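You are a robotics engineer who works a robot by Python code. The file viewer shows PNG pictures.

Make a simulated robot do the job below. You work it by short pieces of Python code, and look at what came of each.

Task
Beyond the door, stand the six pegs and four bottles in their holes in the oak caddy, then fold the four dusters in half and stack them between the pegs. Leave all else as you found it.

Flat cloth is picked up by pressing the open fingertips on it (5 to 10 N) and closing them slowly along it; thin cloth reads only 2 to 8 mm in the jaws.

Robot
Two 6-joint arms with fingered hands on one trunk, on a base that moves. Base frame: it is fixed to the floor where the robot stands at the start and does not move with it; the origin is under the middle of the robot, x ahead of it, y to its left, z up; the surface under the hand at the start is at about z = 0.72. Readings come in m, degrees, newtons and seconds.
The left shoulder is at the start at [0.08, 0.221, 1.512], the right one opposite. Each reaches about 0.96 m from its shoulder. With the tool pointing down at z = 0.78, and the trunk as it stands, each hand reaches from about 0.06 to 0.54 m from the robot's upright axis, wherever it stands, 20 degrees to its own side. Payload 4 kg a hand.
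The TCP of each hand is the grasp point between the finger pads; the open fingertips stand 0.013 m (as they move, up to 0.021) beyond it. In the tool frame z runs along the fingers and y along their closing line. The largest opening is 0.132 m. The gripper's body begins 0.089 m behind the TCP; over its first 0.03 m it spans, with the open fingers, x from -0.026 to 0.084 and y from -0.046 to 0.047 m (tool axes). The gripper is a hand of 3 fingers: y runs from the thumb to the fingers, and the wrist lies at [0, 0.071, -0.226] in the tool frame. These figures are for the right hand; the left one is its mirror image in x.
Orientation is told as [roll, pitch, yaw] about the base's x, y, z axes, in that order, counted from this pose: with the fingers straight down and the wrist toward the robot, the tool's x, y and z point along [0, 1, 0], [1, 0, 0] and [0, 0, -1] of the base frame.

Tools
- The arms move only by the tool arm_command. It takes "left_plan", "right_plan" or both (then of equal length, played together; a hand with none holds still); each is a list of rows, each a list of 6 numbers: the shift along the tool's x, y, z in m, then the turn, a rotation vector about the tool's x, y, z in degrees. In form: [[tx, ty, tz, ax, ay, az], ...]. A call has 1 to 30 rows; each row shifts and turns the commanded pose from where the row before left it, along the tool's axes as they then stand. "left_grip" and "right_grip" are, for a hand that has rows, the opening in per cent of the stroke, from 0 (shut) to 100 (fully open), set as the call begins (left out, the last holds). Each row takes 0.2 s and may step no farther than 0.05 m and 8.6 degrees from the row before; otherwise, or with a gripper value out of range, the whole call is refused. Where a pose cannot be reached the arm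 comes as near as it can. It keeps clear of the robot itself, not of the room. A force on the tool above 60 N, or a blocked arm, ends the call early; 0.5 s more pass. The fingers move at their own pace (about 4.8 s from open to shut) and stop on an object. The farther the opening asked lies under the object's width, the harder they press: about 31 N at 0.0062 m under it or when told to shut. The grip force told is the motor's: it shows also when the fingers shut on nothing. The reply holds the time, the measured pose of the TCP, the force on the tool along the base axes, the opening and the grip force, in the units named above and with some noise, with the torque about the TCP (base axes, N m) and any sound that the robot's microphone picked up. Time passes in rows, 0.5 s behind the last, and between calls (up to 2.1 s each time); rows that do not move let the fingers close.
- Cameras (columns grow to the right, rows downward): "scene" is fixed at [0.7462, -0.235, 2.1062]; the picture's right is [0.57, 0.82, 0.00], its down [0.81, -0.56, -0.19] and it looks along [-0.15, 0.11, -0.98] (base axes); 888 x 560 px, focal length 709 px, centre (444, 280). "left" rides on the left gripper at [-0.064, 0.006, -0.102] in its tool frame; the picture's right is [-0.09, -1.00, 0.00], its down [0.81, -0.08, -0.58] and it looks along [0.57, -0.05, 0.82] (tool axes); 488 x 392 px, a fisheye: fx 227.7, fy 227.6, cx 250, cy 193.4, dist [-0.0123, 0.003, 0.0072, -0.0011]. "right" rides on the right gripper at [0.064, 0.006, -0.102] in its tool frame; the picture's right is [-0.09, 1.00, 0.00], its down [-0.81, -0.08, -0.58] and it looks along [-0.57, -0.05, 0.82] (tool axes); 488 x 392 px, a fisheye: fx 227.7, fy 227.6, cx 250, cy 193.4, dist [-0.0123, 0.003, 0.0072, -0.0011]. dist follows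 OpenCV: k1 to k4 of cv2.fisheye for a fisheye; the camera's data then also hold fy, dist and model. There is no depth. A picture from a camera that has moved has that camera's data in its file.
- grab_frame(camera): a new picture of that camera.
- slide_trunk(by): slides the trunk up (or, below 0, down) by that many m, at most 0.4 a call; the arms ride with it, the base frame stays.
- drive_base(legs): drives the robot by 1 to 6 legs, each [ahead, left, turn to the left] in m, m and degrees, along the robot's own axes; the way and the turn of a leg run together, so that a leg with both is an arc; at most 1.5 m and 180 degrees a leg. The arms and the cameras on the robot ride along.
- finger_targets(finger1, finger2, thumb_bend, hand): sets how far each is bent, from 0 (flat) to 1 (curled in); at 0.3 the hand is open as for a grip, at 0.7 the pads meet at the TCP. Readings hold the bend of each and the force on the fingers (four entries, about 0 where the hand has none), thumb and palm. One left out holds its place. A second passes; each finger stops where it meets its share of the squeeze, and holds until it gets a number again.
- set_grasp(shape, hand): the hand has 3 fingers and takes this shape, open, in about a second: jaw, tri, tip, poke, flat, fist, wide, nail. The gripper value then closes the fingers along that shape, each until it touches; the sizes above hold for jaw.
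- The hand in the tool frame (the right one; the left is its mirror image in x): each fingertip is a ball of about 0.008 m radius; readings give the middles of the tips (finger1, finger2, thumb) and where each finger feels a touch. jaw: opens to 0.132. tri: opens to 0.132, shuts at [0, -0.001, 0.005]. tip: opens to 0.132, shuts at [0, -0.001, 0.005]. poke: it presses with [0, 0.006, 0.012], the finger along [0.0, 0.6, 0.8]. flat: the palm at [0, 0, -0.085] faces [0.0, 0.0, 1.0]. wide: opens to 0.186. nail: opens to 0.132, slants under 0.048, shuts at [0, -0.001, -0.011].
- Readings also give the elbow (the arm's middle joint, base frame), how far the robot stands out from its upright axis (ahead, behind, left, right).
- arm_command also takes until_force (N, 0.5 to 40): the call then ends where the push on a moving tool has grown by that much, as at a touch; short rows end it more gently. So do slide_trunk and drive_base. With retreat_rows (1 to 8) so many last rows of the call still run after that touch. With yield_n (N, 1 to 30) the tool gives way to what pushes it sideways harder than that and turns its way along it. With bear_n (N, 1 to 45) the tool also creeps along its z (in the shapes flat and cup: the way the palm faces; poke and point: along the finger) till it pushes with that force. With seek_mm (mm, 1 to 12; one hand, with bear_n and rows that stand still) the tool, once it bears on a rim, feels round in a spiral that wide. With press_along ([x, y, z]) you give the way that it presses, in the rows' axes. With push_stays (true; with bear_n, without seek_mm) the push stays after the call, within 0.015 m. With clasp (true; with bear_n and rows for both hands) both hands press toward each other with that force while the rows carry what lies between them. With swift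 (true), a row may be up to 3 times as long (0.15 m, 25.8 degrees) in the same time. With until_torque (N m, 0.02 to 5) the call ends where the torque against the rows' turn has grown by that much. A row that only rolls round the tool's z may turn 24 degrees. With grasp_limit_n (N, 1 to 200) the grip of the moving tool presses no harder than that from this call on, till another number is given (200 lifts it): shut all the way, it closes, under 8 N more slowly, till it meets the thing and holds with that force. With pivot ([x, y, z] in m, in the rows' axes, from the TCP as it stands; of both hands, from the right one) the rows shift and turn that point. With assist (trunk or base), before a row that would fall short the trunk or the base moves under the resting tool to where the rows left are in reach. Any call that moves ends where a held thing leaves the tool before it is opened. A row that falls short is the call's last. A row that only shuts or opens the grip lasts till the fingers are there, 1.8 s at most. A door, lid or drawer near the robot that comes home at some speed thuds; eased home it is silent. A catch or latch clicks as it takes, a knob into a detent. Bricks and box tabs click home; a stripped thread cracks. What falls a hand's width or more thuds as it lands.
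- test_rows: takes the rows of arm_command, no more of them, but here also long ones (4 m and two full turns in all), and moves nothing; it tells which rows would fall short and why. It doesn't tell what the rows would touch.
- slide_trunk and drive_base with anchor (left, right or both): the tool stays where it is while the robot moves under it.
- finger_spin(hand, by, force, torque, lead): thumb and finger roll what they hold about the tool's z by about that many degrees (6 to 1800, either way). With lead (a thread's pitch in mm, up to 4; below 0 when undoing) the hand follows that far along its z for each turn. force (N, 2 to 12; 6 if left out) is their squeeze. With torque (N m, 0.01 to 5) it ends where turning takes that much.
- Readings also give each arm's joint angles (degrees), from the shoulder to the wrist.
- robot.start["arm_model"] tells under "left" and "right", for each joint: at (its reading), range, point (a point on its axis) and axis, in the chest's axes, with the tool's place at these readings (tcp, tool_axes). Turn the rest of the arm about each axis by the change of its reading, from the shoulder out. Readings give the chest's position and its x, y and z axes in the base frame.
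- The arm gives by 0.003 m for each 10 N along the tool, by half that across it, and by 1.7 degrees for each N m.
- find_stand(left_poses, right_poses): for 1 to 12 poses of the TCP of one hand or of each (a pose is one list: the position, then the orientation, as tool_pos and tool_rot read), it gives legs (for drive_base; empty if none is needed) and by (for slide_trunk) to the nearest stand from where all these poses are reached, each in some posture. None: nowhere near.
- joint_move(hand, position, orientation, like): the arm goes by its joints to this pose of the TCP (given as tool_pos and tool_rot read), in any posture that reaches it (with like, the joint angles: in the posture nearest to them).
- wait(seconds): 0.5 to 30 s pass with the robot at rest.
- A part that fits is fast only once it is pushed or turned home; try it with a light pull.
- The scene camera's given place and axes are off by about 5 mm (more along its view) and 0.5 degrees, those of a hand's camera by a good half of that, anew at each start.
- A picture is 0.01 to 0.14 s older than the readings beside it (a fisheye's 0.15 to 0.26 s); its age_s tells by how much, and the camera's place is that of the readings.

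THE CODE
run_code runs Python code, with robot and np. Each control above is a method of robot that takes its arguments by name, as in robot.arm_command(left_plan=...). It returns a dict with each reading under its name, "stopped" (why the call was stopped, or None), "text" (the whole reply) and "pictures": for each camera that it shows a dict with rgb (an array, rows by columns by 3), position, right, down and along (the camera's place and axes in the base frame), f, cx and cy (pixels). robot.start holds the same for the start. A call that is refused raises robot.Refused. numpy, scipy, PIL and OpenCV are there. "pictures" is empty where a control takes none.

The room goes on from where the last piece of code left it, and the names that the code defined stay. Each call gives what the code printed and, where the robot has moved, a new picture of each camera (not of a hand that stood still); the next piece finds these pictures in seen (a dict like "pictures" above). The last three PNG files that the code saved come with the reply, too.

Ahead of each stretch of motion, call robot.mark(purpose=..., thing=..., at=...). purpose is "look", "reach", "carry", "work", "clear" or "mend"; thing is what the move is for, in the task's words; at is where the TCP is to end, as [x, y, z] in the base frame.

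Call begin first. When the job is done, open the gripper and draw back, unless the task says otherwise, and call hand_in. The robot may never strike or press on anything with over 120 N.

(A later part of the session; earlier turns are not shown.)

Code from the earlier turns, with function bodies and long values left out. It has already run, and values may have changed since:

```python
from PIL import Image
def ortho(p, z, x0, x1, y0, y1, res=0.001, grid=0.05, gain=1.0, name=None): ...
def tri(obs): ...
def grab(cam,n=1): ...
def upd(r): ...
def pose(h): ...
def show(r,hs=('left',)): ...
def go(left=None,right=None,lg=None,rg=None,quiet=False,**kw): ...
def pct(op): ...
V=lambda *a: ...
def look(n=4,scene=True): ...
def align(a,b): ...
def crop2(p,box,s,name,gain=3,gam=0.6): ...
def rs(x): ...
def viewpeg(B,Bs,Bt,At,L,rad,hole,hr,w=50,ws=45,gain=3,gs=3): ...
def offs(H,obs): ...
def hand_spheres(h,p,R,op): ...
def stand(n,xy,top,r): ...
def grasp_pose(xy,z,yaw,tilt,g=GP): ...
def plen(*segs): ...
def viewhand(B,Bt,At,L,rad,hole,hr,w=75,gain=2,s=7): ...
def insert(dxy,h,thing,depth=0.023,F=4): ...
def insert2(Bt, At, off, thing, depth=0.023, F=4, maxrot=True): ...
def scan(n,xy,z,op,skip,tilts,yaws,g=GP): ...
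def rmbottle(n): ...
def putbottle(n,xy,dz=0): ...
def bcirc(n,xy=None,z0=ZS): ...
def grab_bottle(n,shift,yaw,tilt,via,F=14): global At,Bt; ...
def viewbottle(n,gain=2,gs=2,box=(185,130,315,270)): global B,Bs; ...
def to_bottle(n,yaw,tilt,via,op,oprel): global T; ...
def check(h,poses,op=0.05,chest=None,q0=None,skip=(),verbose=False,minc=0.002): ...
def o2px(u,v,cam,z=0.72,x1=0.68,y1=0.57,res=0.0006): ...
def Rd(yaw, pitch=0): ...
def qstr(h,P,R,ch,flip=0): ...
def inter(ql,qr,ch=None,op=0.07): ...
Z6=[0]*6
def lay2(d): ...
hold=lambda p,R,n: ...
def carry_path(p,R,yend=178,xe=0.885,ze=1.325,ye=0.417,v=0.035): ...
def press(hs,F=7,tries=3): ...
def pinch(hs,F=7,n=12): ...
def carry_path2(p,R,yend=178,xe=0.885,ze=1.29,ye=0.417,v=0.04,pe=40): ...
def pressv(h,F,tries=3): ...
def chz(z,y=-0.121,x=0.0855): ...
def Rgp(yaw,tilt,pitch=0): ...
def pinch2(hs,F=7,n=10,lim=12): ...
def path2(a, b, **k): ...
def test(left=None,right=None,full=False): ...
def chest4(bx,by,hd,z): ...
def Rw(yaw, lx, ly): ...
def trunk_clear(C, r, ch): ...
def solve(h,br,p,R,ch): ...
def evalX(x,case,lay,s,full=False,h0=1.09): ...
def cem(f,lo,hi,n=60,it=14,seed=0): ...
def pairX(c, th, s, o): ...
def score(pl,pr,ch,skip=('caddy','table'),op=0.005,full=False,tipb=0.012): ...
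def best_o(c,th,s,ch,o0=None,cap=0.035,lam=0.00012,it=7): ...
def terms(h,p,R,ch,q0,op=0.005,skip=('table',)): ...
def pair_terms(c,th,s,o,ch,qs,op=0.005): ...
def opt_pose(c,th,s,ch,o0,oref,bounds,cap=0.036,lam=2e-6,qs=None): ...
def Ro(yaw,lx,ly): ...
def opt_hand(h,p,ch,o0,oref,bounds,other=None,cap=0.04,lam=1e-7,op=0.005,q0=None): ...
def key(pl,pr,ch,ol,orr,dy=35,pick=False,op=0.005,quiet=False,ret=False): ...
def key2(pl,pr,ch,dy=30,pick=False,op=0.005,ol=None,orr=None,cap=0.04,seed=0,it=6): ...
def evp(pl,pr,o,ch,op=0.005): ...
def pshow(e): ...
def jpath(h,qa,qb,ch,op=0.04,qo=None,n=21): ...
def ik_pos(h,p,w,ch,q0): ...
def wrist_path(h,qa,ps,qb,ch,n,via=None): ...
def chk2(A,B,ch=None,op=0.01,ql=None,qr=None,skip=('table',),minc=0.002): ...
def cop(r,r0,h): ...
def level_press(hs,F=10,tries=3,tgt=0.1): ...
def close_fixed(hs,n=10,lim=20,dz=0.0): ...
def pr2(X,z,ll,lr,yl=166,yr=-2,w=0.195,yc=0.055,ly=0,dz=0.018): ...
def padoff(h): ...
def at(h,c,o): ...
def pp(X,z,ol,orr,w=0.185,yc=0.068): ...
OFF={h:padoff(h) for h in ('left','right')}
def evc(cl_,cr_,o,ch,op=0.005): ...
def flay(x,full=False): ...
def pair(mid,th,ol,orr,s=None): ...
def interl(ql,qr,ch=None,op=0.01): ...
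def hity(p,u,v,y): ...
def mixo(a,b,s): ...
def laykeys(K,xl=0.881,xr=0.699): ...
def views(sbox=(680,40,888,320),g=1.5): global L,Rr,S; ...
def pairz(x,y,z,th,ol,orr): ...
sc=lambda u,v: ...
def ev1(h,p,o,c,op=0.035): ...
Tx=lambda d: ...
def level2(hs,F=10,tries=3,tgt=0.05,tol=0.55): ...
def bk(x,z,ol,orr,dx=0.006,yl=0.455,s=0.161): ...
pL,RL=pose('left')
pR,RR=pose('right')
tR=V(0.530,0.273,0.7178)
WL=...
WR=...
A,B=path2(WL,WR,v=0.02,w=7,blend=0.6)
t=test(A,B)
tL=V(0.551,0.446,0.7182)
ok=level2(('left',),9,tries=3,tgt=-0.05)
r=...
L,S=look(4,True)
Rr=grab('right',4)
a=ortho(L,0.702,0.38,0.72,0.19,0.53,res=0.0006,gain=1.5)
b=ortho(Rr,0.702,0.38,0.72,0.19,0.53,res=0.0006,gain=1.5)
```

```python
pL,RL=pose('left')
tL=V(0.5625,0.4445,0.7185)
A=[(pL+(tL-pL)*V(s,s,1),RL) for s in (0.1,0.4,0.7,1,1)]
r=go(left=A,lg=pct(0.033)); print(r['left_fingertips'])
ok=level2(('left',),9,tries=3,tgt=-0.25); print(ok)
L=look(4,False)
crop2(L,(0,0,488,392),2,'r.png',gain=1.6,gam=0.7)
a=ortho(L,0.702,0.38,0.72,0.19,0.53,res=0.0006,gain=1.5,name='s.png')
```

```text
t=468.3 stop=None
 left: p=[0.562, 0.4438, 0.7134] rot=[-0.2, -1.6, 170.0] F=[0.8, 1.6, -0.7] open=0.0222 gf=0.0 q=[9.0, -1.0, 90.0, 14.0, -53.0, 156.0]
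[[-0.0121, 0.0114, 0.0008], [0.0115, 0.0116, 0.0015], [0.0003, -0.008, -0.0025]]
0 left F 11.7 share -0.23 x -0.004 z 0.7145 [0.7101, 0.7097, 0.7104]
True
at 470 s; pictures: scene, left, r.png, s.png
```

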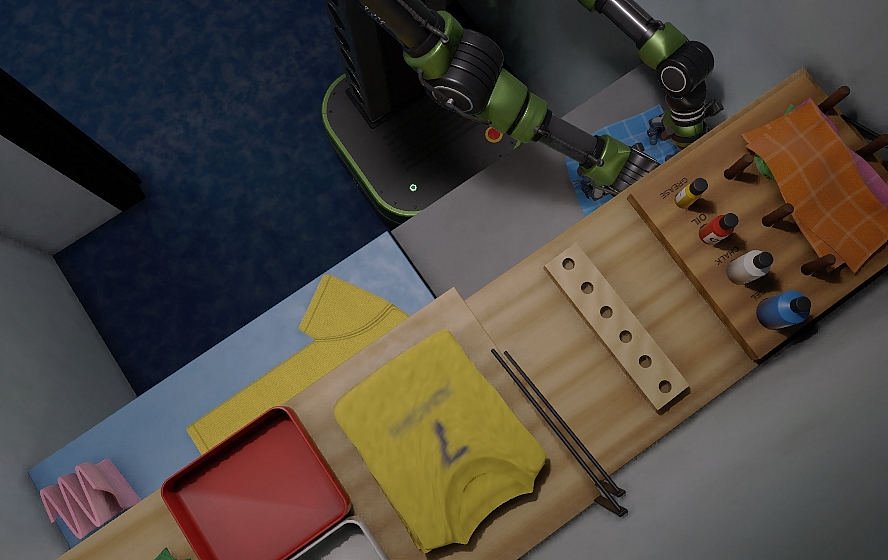

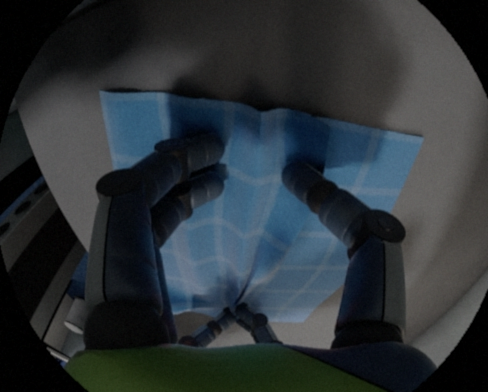

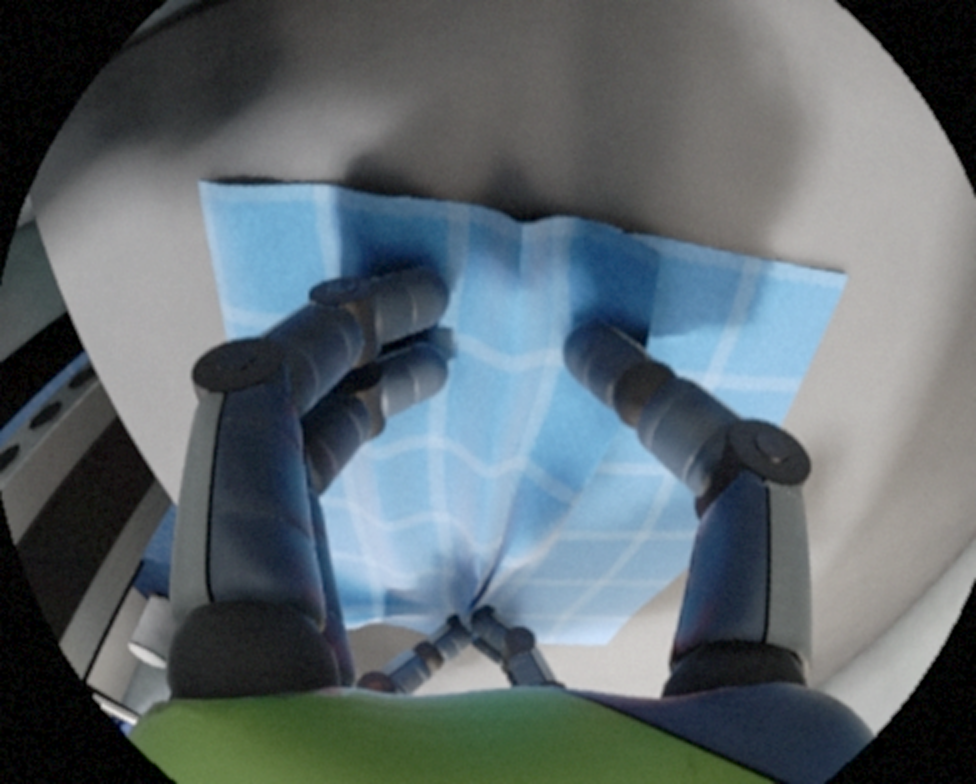

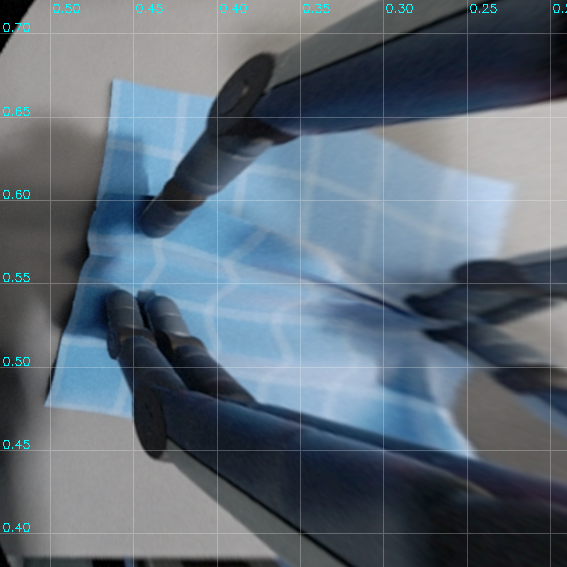

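```python
r=close_fixed(('left',),n=8,lim=20,dz=0.0015)
L,S=look(4,True); Rr=grab('right',4)
a=ortho(L,0.702,0.38,0.72,0.19,0.53,res=0.0006,gain=1.5); b=ortho(Rr,0.702,0.38,0.72,0.19,0.53,res=0.0006,gain=1.5)
Image.fromarray(np.hstack([a,b])).save('s.png')
crop2(L,(0,0,488,392),2,'l.png',gain=1.6,gam=0.7)
crop2(Rr,(0,0,488,392),2,'r.png',gain=1.6,gam=0.7)
for h in ('left','right'):
    OFF[h]=padoff(h); p,R=pose(h); print(h,OFF[h],p+R@OFF[h])
```

```text
t=473.9 stop=None
 left: p=[0.5635, 0.4443, 0.7138] rot=[-0.5, -1.4, 170.1] F=[0.5, 2.1, 10.9] open=0.0027 gf=20.0 q=[9.0, -1.0, 90.0, 14.0, -52.0, 156.0]
[[-0.012, 0.01, 0.0037], [0.0115, 0.0127, 0.0029], [-0.0002, -0.003, 0.003]]
left [-0.        0.004175  0.00315 ] [0.55931731 0.4450579  0.71075306]
right [-0.        0.000325  0.001575] [0.5311251  0.27334047 0.71162615]
at 474 s; pictures: scene, left, s.png, l.png, r.png
```

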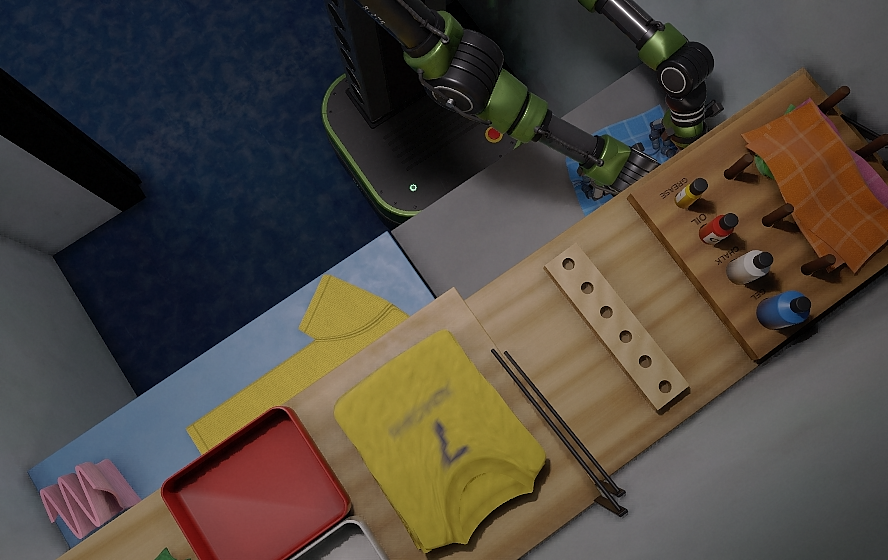

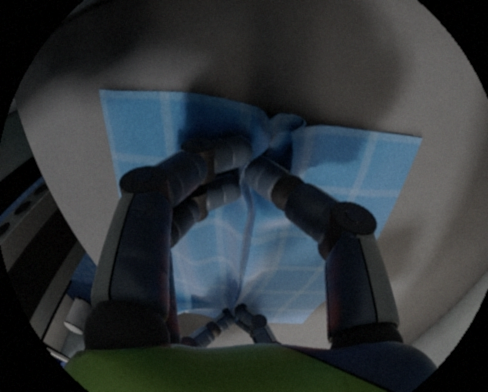

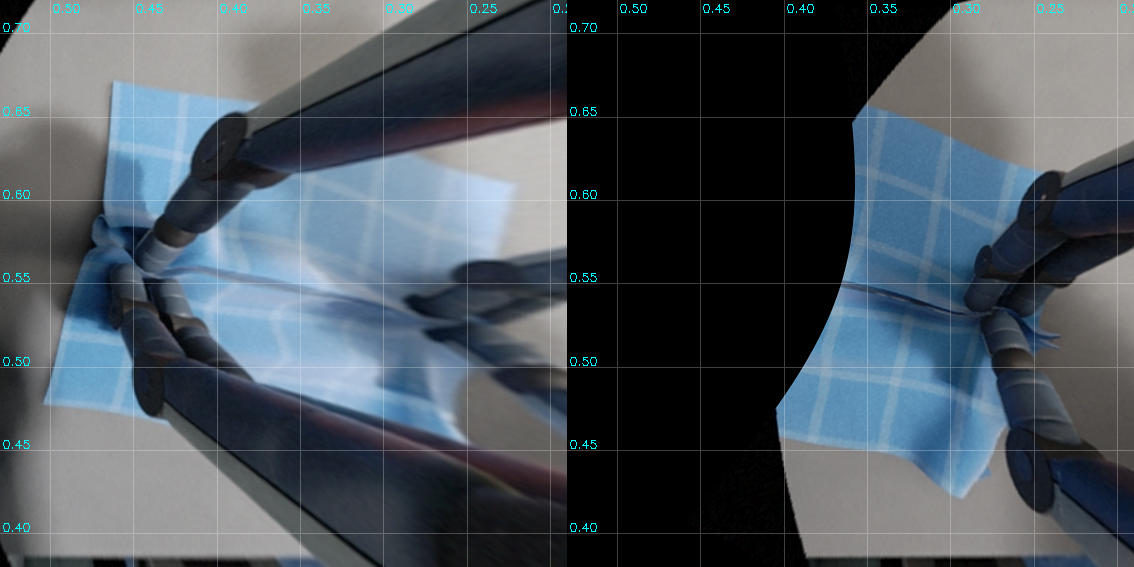

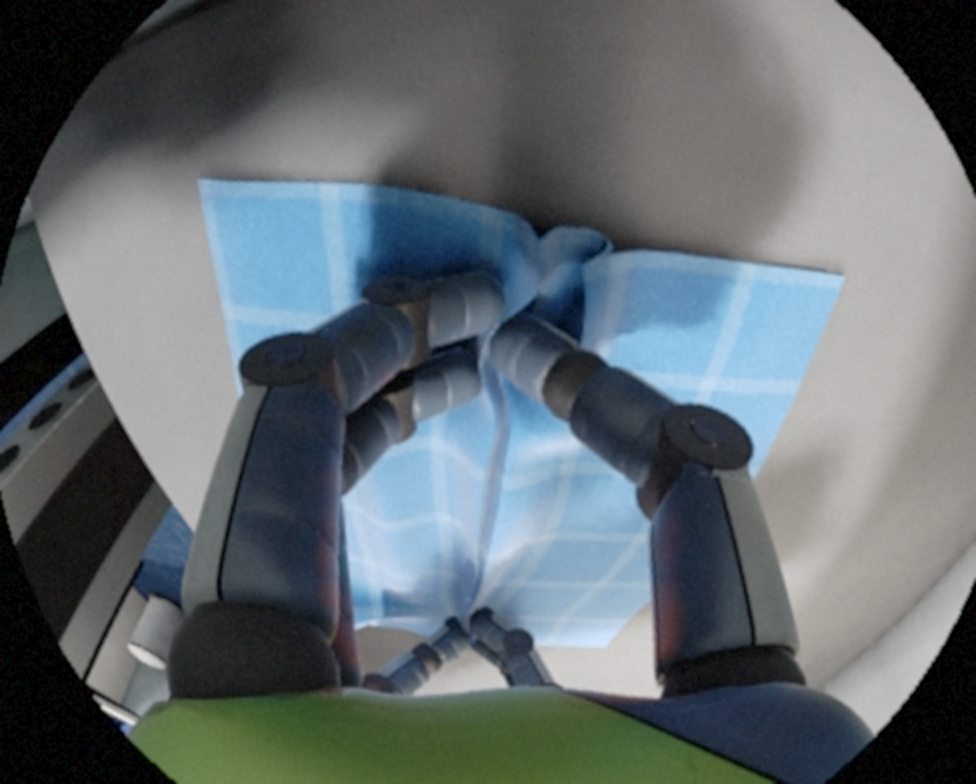

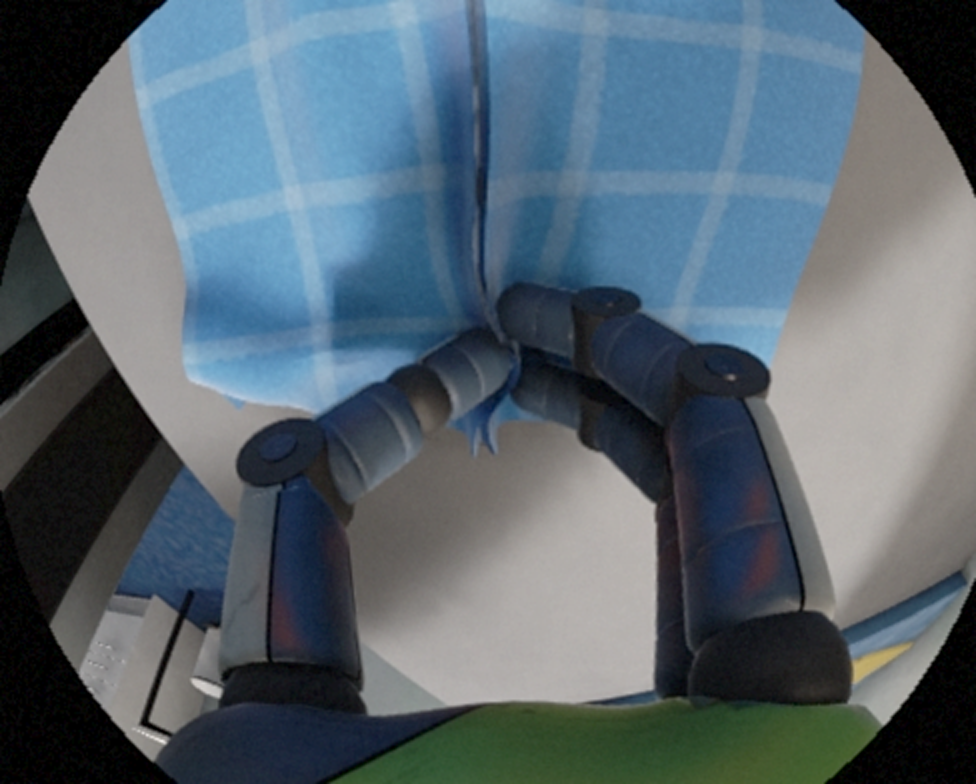

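```python
pL,RL=pose('left'); pR,RR=pose('right')
S_=0.174
k1=pairz(0.543,0.359,0.728,-9.3,(170,1,1),(-10,10,3))
k2=pairz(0.532,0.359,0.78,-8,(169,6,4),(-13,25,10))
k3=pairz(0.512,0.358,0.87,-6,(168,14,7),(-17,38,15))
A,B=path2([(pL,RL),k1[0],k2[0],k3[0]],[(pR,RR),k1[1],k2[1],k3[1]],v=0.014,w=4,blend=0.6)
q1,q2=chk2(A,B,op=0.01,minc=0.008); t=test(A,B); assert 'every row' in t
robot.mark(purpose='work',thing='blue duster',at=[0.522,0.445,0.87])
r=go(left=A,right=B)
views((500,0,780,260))
```

```text
left: n=15 ik_err=0.0001 jmargin=16 maxjstep=3 clear=(0.026, 'wallL', 30, 0) qend=[  7. -14. 125.  10. -59. 156.]
right: n=15 ik_err=0.0001 jmargin=11 maxjstep=10 clear=(0.022, 'shelf', 34, 0) qend=[-39.   1. 111.  21. -97.  52.]
between arms 0.059
  trunk [np.float64(0.032), np.float64(0.07)] j6 -59.0 -104.0 j7 156.0 52.0 j4 90.0 43.0
every row is in reach
left fingertips at the last pose, as now bent (base frame): [[0.517, 0.458, 0.864], [0.51, 0.435, 0.861], [0.527, 0.443, 0.866]]
right fingertips at the last pose, as now bent (base frame): [[0.51, 0.279, 0.875], [0.507, 0.258, 0.866], [0.496, 0.273, 0.865]]
t=477.4 stop=None
 left: p=[0.5236, 0.4434, 0.8683] rot=[-9.4, 11.9, 166.9] F=[1.7, 0.5, -2.1] open=0.0023 gf=20.0 q=[8.0, -15.0, 125.0, 11.0, -59.0, 155.0]
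 right: p=[0.501, 0.2711, 0.8684] rot=[28.0, -30.7, -24.7] F=[0.1, 1.7, -0.2] open=0.0086 gf=20.1 q=[-40.0, 1.0, 111.0, 20.0, -96.0, 52.0]
at 478 s; pictures: scene, right, left, s.png, l.png, r.png
```

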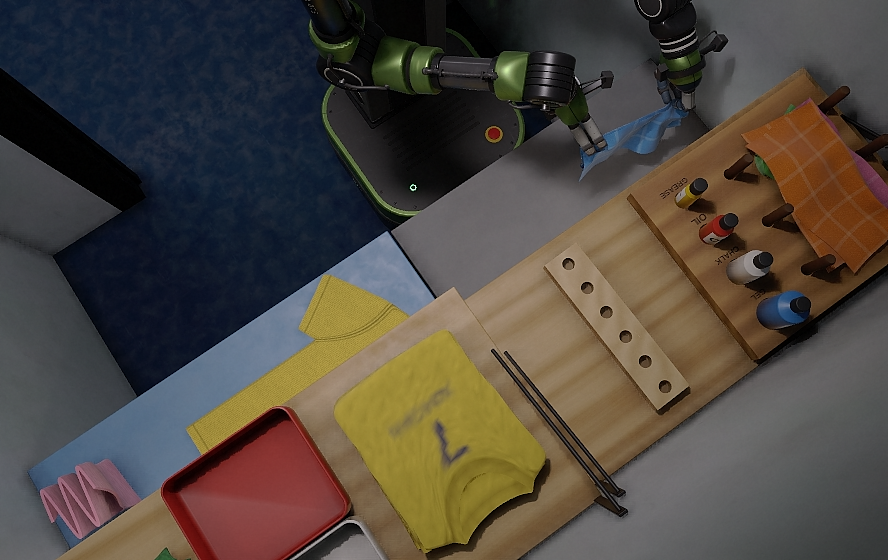

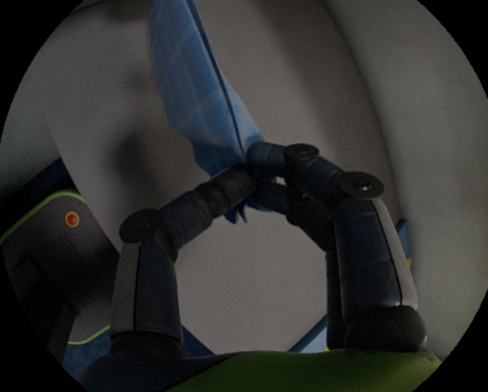

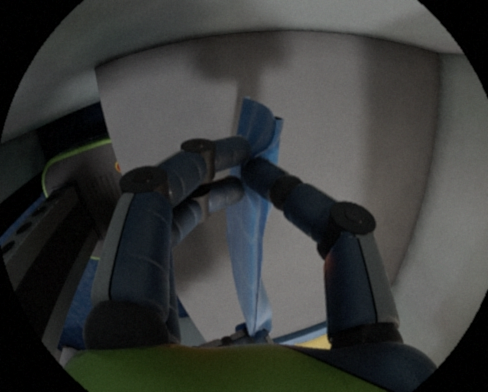

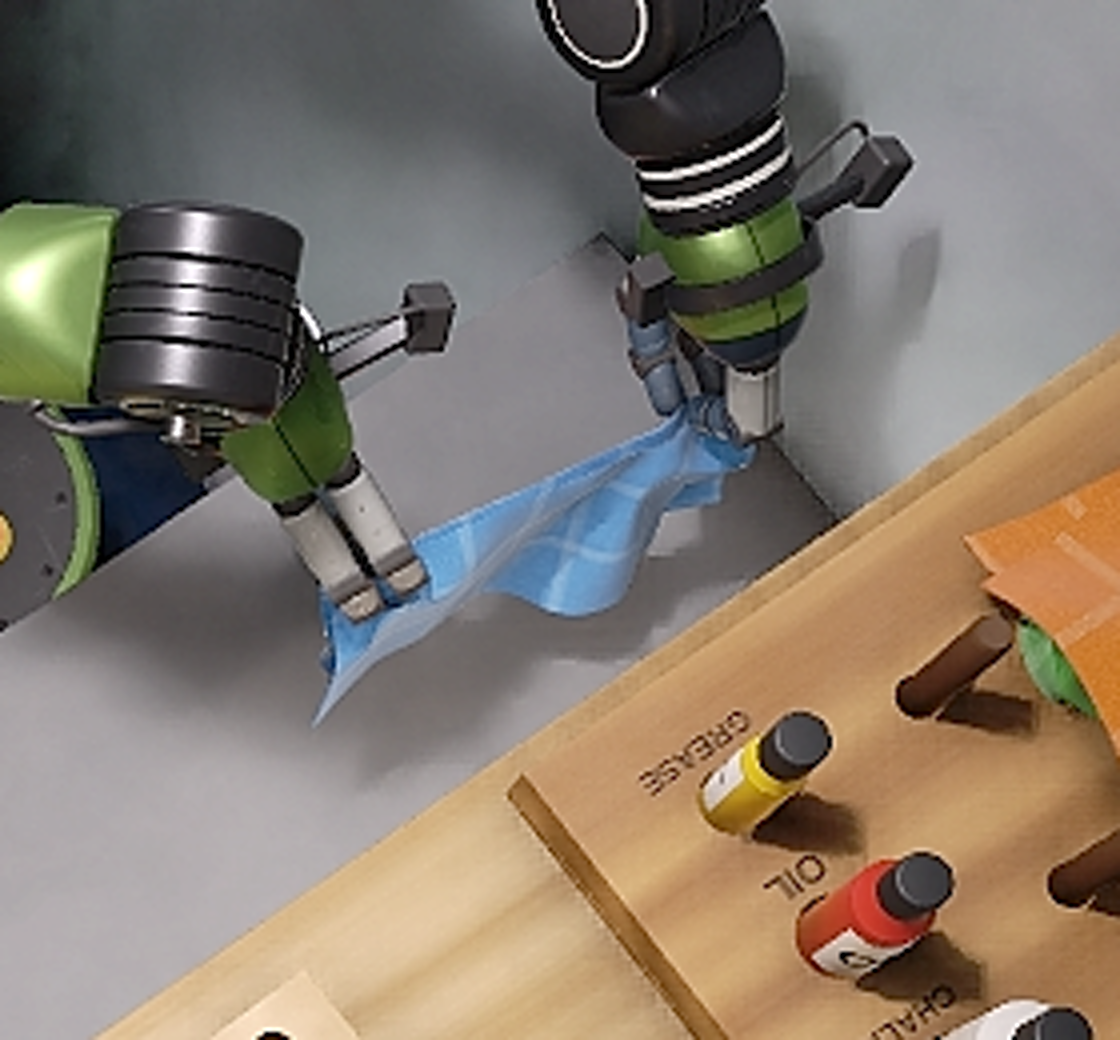

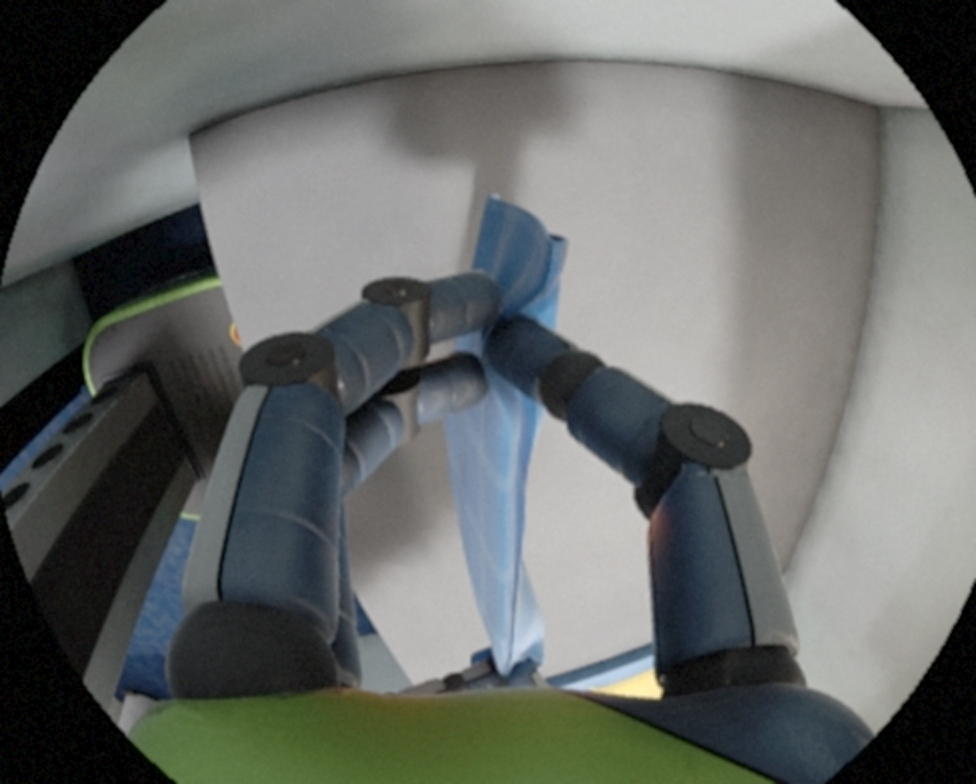

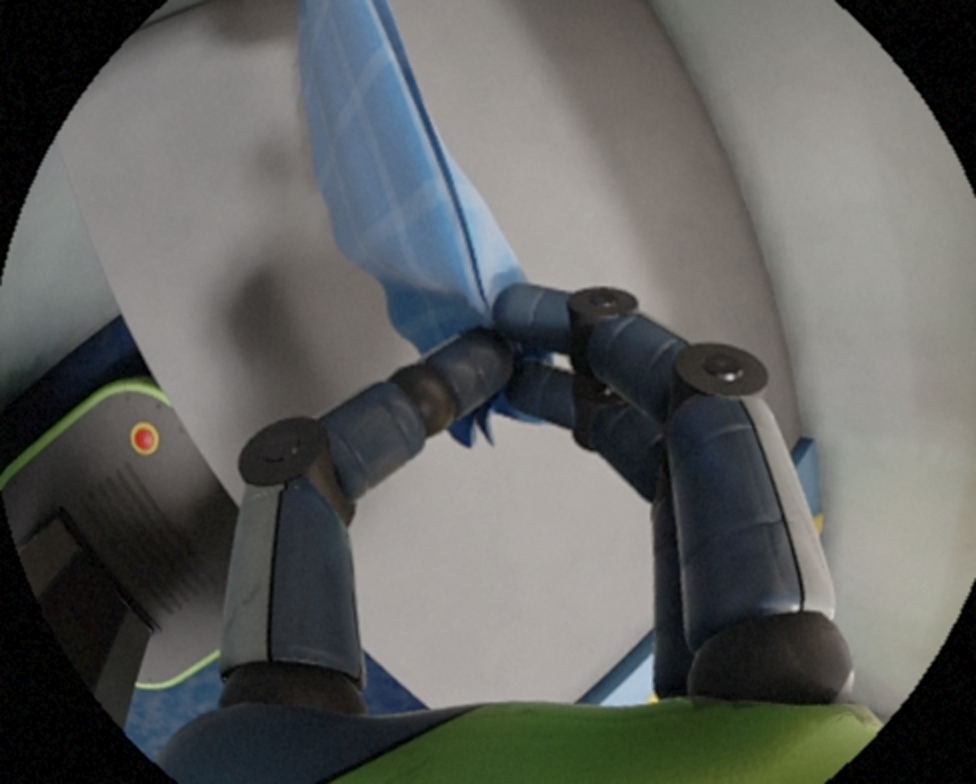

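```python
L,S=look(8,True); Rr=grab('right',8)
crop2(S,(570,90,700,190),9,'s.png',gain=1.6,gam=0.8)
crop2(L,(200,80,310,350),4,'l.png',gain=2.0,gam=0.7)
crop2(Rr,(130,0,320,240),4,'r.png',gain=2.0,gam=0.7)
sc=lambda u,v:(S,u/4+500,v/4)
for a_ in [(720,500),(752,462),(665,510)]:
    for b_ in [(567,240),(495,195),(548,235)]:
        X,e=tri([sc(*a_),(L,b_[0]/2,b_[1]/2)]); print(a_,b_,X.round(3),e)
for a_ in [(315,725),(325,665)]:
    for b_ in [(545,420),(560,360),(470,445),(492,443),(420,355)]:
        X,e=tri([sc(*a_),(Rr,b_[0]/2,b_[1]/2)]); print('R',a_,b_,X.round(3),e)
```

```text
(720, 500) (567, 240) [0.56  0.457 0.808] [array([2.4, 0.6]), array([-4.6,  3.7])]
(720, 500) (495, 195) [0.548 0.477 0.762] [array([-0.6, -0.2]), array([ 1. , -0.7])]
(720, 500) (548, 235) [0.557 0.459 0.8  ] [array([1.2, 0.3]), array([-2.3,  1.8])]
(752, 462) (567, 240) [0.554 0.464 0.834] [array([0.2, 0. ]), array([-0.4,  0.3])]
(752, 462) (495, 195) [0.544 0.482 0.797] [array([-2.3, -0.8]), array([ 4.7, -3.5])]
(752, 462) (548, 235) [0.551 0.466 0.828] [array([-0.8, -0.2]), array([ 1.8, -1.4])]
(665, 510) (567, 240) [0.555 0.447 0.793] [array([8.4, 2. ]), array([-14.5,  12.4])]
(665, 510) (495, 195) [0.543 0.47  0.739] [array([5. , 1.6]), array([-7.9,  6.2])]
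(665, 510) (548, 235) [0.552 0.45  0.783] [array([7. , 1.9]), array([-12.1,  10. ])]
R (315, 725) (545, 420) [0.535 0.224 0.81 ] [array([-0.1, -0. ]), array([ 0.1, -0.1])]
R (315, 725) (560, 360) [0.544 0.234 0.811] [array([7.1, 0.6]), array([-4.2, 14.7])]
R (315, 725) (470, 445) [0.519 0.228 0.78 ] [array([-5.9, -2.6]), array([  6.1, -11.5])]
R (315, 725) (492, 443) [0.524 0.226 0.79 ] [array([-4.7, -1.9]), array([ 4.6, -9.4])]
R (315, 725) (420, 355) [0.523 0.259 0.718] [array([1.9, 0.4]), array([-1.1,  3.1])]
R (325, 665) (545, 420) [0.52  0.236 0.838] [array([0.8, 0.2]), array([-0.8,  1.9])]
R (325, 665) (560, 360) [0.527 0.245 0.839] [array([6.9, 0.6]), array([-4.9, 16.9])]
R (325, 665) (470, 445) [0.507 0.24  0.813] [array([-4.2, -1.8]), array([ 5. , -9.7])]
R (325, 665) (492, 443) [0.51  0.238 0.821] [array([-3.2, -1.2]), array([ 3.7, -7.5])]
R (325, 665) (420, 355) [0.509 0.266 0.765] [array([2.4, 0.5]), array([-1.7,  4.7])]
at 478 s; pictures: s.png, l.png, r.png
```

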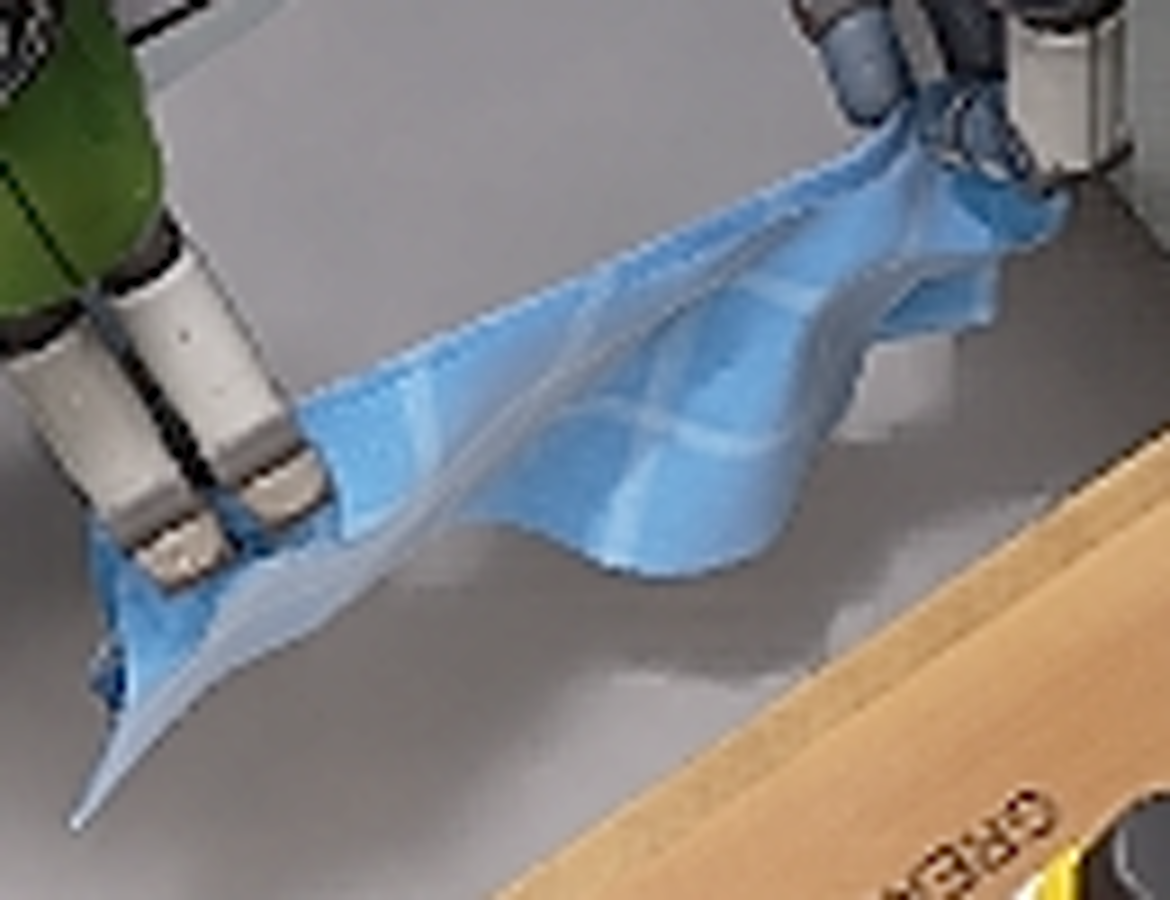

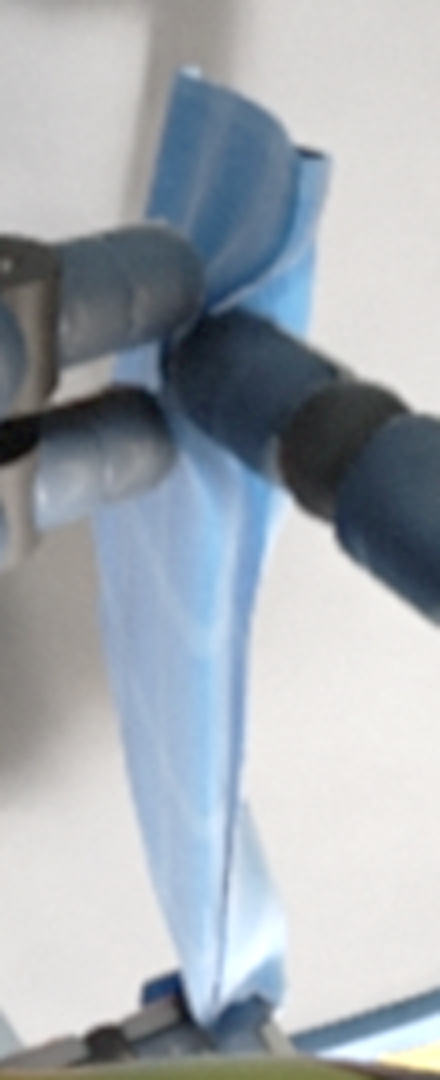

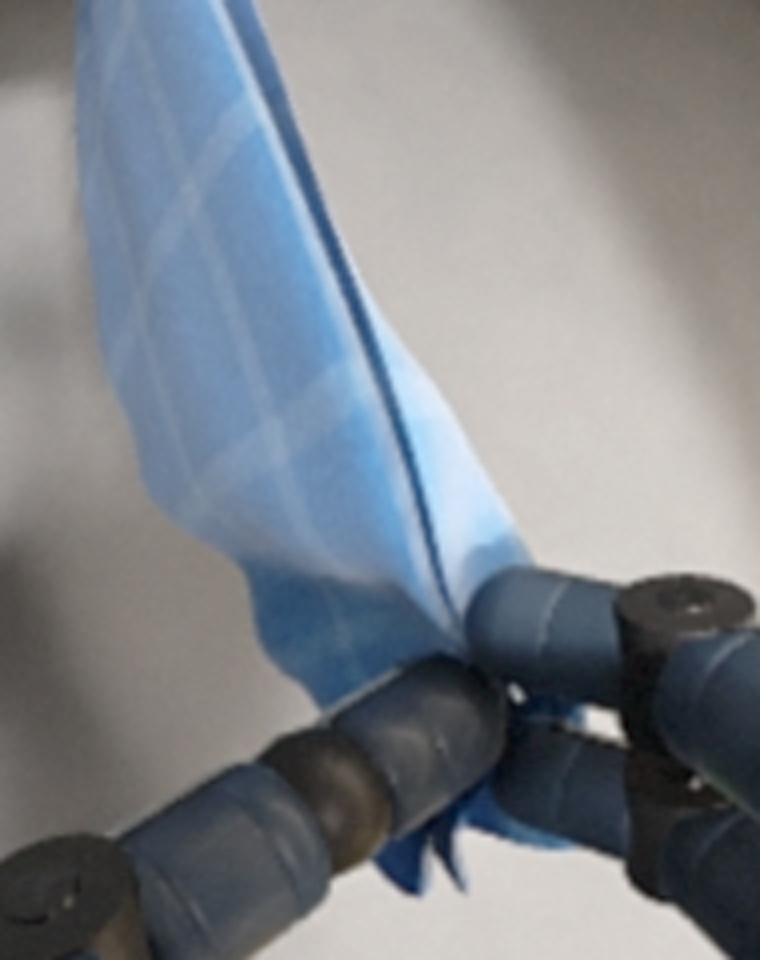

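```python
robot.mark(purpose='mend',thing='blue duster',at=[0.485,0.444,0.72])
pL,RL=pose('left'); pR,RR=pose('right')
for h in ('left','right'): OFF[h]=padoff(h)
print([pose(h)[0]+pose(h)[1]@OFF[h] for h in ('left','right')])
def bk2(xl,zl,ol,xr,zr,orr,s=0.174,yl=0.444):
    dy=np.sqrt(s**2-(xl-xr)**2-(zl-zr)**2)
    return at('left',V(xl,yl,zl),ol),at('right',V(xr,yl-dy,zr),orr)
KK=[bk2(0.55,0.845,(168,16,5),0.535,0.835,(-14,36,14)),
    bk2(0.545,0.812,(169,14,4),0.535,0.803,(-13,32,12)),
    bk2(0.515,0.772,(170,9,3),0.505,0.768,(-11,25,9)),
    bk2(0.472,0.719,(170,0,1),0.462,0.722,(-10,14,5))]
A,B=path2([(pL,RL)]+[k[0] for k in KK],[(pR,RR)]+[k[1] for k in KK],v=0.013,w=4,blend=0.6)
q1,q2=chk2(A,B,op=0.01,minc=0.008); t=test(A,B); assert 'every row' in t
r=go(left=A,right=B)
views((500,0,780,260))
a=ortho(L,0.704,0.38,0.72,0.19,0.53,res=0.0006,gain=1.5); b=ortho(Rr,0.704,0.38,0.72,0.19,0.53,res=0.0006,gain=1.5); c=ortho(S,0.704,0.38,0.72,0.19,0.53,res=0.0006,gain=1.5)
Image.fromarray(np.hstack([a,b,c])).save('s.png')
```

```text
[array([0.52047473, 0.44466807, 0.8643464 ]), array([0.50211264, 0.27133753, 0.86745232])]
left: n=17 ik_err=0.0000 jmargin=16 maxjstep=2 clear=(0.028, 'wallL', 30, 16) qend=[ 11. -15. 104.  16. -52. 153.]
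right: n=17 ik_err=0.0001 jmargin=13 maxjstep=3 clear=(0.097, 'shelf', 34, 7) qend=[ -39.   11.   79.   25. -102.   49.]
between arms 0.07
  trunk [np.float64(0.028), np.float64(0.071)] j6 -58.0 -102.0 j7 156.0 51.0 j4 104.0 79.0
every row is in reach
left fingertips at the last pose, as now bent (base frame): [[0.468, 0.457, 0.717], [0.463, 0.434, 0.72], [0.479, 0.443, 0.719]]
right fingertips at the last pose, as now bent (base frame): [[0.47, 0.281, 0.723], [0.468, 0.257, 0.72], [0.456, 0.271, 0.722]]
t=482.1 stop=None
 left: p=[0.4757, 0.444, 0.7227] rot=[-1.1, -0.3, 170.0] F=[1.1, -0.3, -1.2] open=0.0023 gf=19.7 q=[12.0, -15.0, 105.0, 16.0, -53.0, 153.0]
 right: p=[0.4619, 0.2707, 0.7242] rot=[7.7, -13.1, -11.0] F=[-0.1, 1.5, 1.0] open=0.0086 gf=19.7 q=[-40.0, 10.0, 79.0, 25.0, -102.0, 49.0]
at 482 s; pictures: scene, right, left, l.png, r.png, s.png
```

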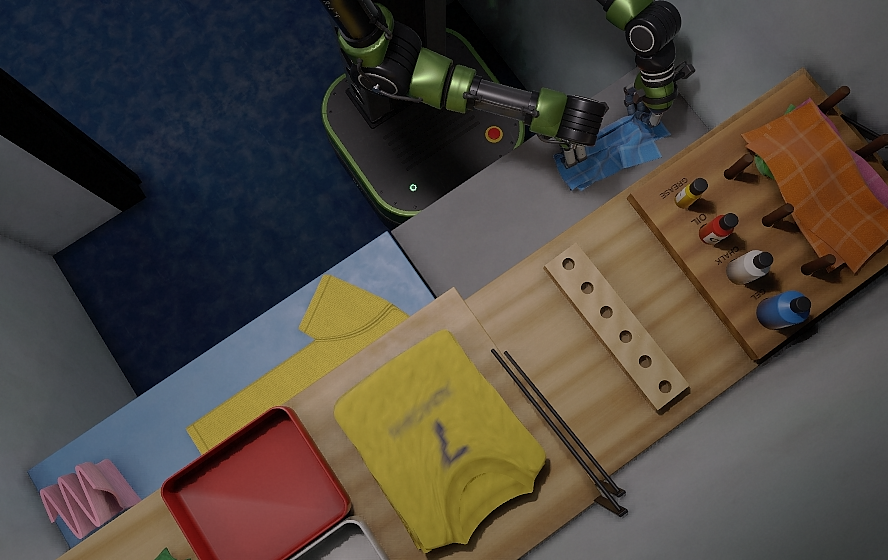

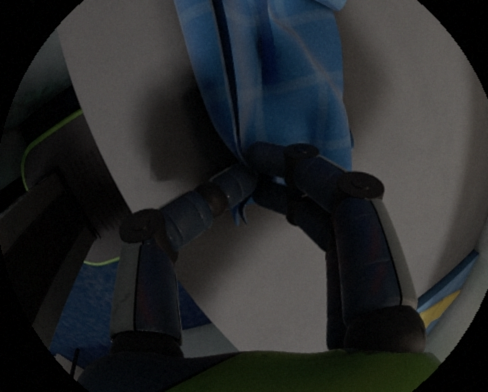

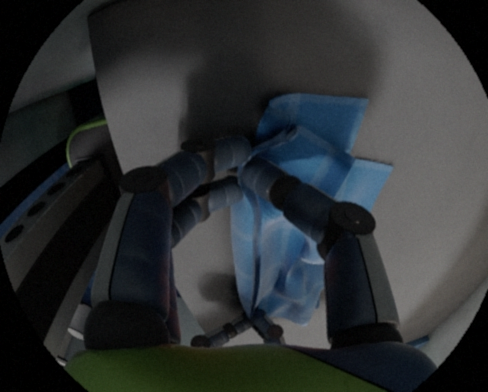

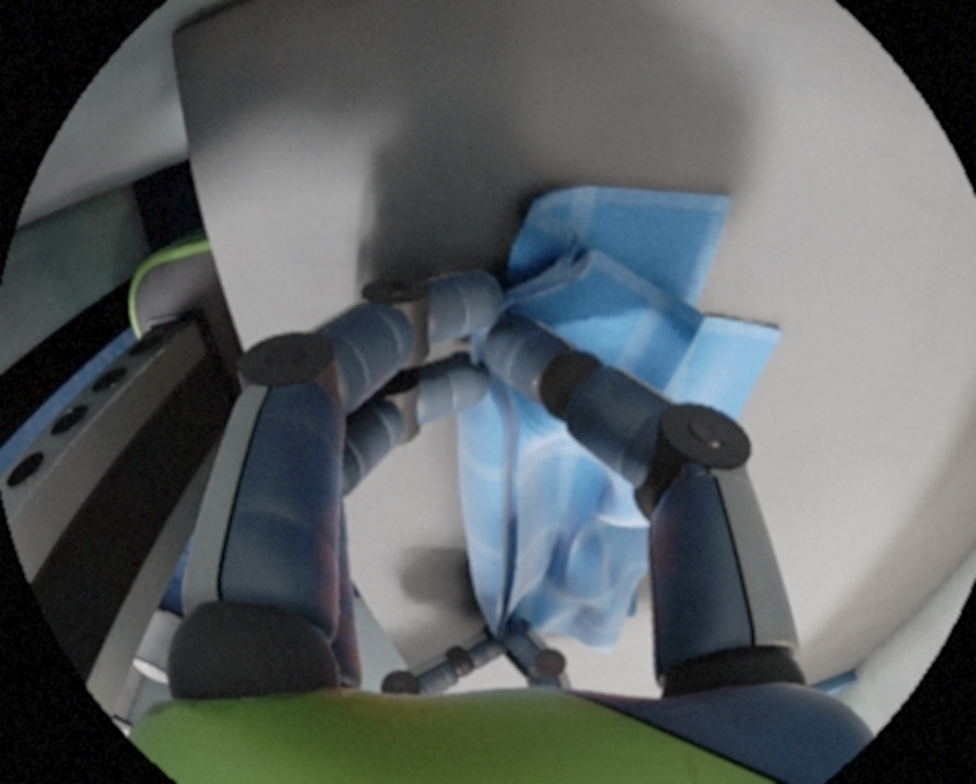

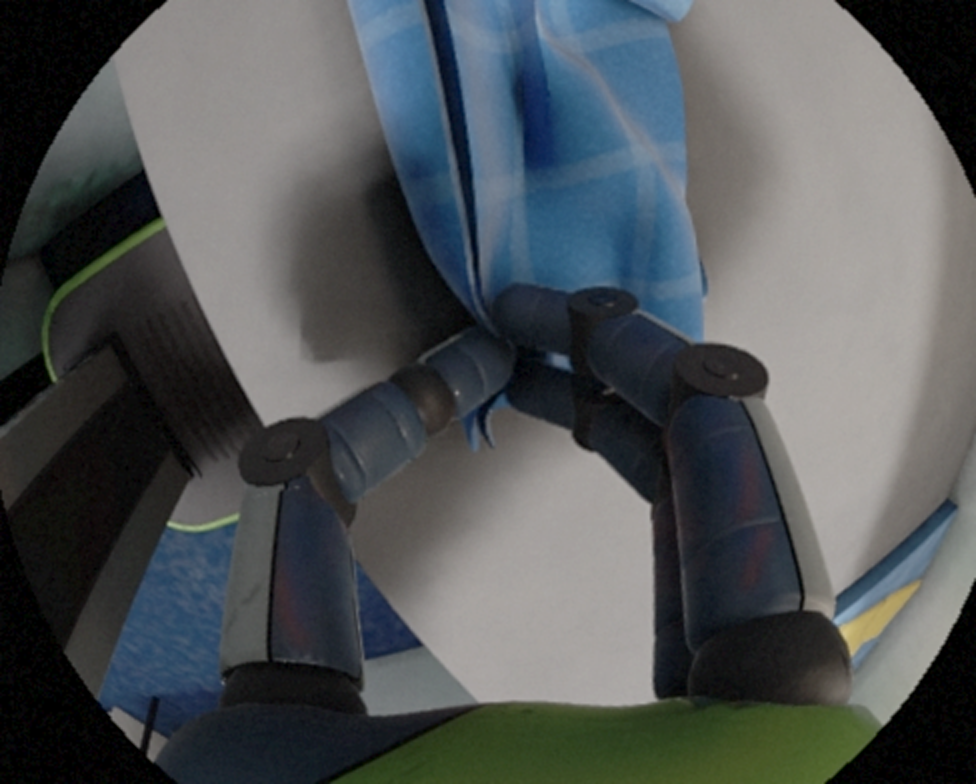

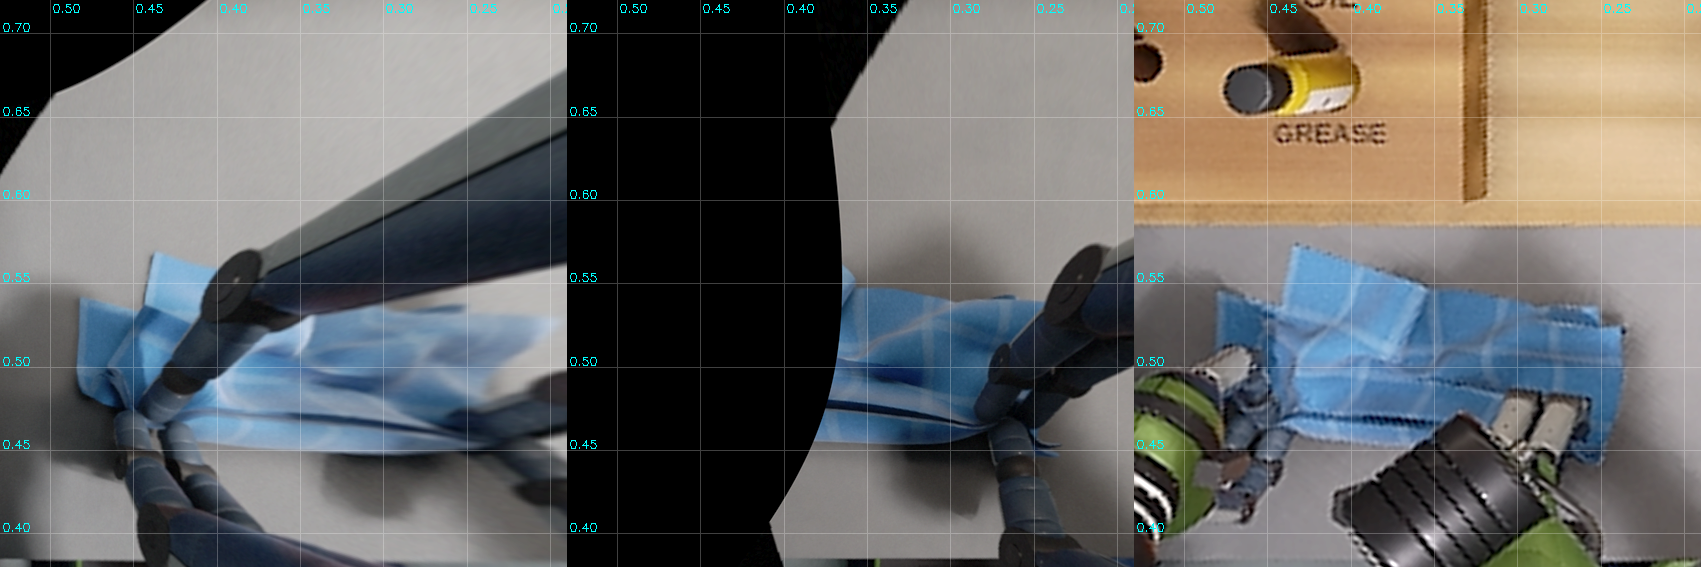

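```python
robot.mark(purpose='mend',thing='blue duster',at=[0.53,0.42,0.775])
r=upd(robot.arm_command(left_plan=[Z6],right_plan=[Z6],left_grip=pct(0.036),right_grip=pct(0.036))); show(r,('left','right'))
pL,RL=pose('left'); pR,RR=pose('right')
A,B=path2([(pL,RL),(pL+V(0,0,0.04),RL),(V(0.515,0.425,0.785),Ro(168,3,1))],[(pR,RR),(pR+V(0,0,0.04),Ro(-10,20,6)),(V(0.485,0.245,0.785),Ro(-12,23,6))],v=0.02,w=5,blend=0.7)
q1,q2=chk2(A,B,op=0.036,minc=0.008); t=test(A,B); assert 'every row' in t
r=go(left=A,right=B)
views((500,0,780,260))
a=ortho(L,0.704,0.40,0.62,0.19,0.53,res=0.0004,gain=1.5); b=ortho(Rr,0.704,0.40,0.62,0.19,0.53,res=0.0004,gain=1.5); c=ortho(S,0.704,0.40,0.62,0.19,0.53,res=0.0004,gain=1.5)
Image.fromarray(np.vstack([a,b,c])).save('s.png')
```

```text
t=483.1 stop=None
 left: p=[0.476, 0.444, 0.7221] rot=[-1.1, -0.4, 170.0] F=[1.1, 1.2, -1.7] open=0.0359 gf=0.1 q=[12.0, -15.0, 105.0, 16.0, -53.0, 153.0]
 right: p=[0.4619, 0.2704, 0.7238] rot=[7.7, -13.1, -11.0] F=[0.0, 0.8, -0.2] open=0.0351 gf=0.2 q=[-40.0, 10.0, 79.0, 25.0, -102.0, 49.0]
left: n=6 ik_err=0.0001 jmargin=14 maxjstep=3 clear=(0.027, 'wallL', 30, 0) qend=[  7. -11. 111.  14. -59. 158.]
right: n=6 ik_err=0.0001 jmargin=10 maxjstep=5 clear=(0.108, 'shelf', 34, 0) qend=[ -37.    5.   95.   21. -105.   50.]
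between arms 0.072
  trunk [np.float64(0.027), np.float64(0.085)] j6 -59.0 -105.0 j7 158.0 51.0 j4 106.0 82.0
every row is in reach
left fingertips at the last pose, as now bent (base frame): [[0.493, 0.442, 0.779], [0.488, 0.419, 0.778], [0.542, 0.419, 0.783]]
right fingertips at the last pose, as now bent (base frame): [[0.513, 0.251, 0.79], [0.509, 0.228, 0.787], [0.462, 0.251, 0.771]]
t=484.8 stop=None
 left: p=[0.5152, 0.4252, 0.7855] rot=[-1.6, 3.0, 168.4] F=[1.2, 1.2, -1.8] open=0.0359 gf=0.1 q=[8.0, -12.0, 112.0, 14.0, -59.0, 158.0]
 right: p=[0.485, 0.2447, 0.7841] rot=[11.1, -20.8, -13.9] F=[-0.7, 0.3, -0.3] open=0.0355 gf=0.1 q=[-37.0, 5.0, 95.0, 21.0, -105.0, 50.0]
at 485 s; pictures: scene, right, left, l.png, r.png, s.png
```

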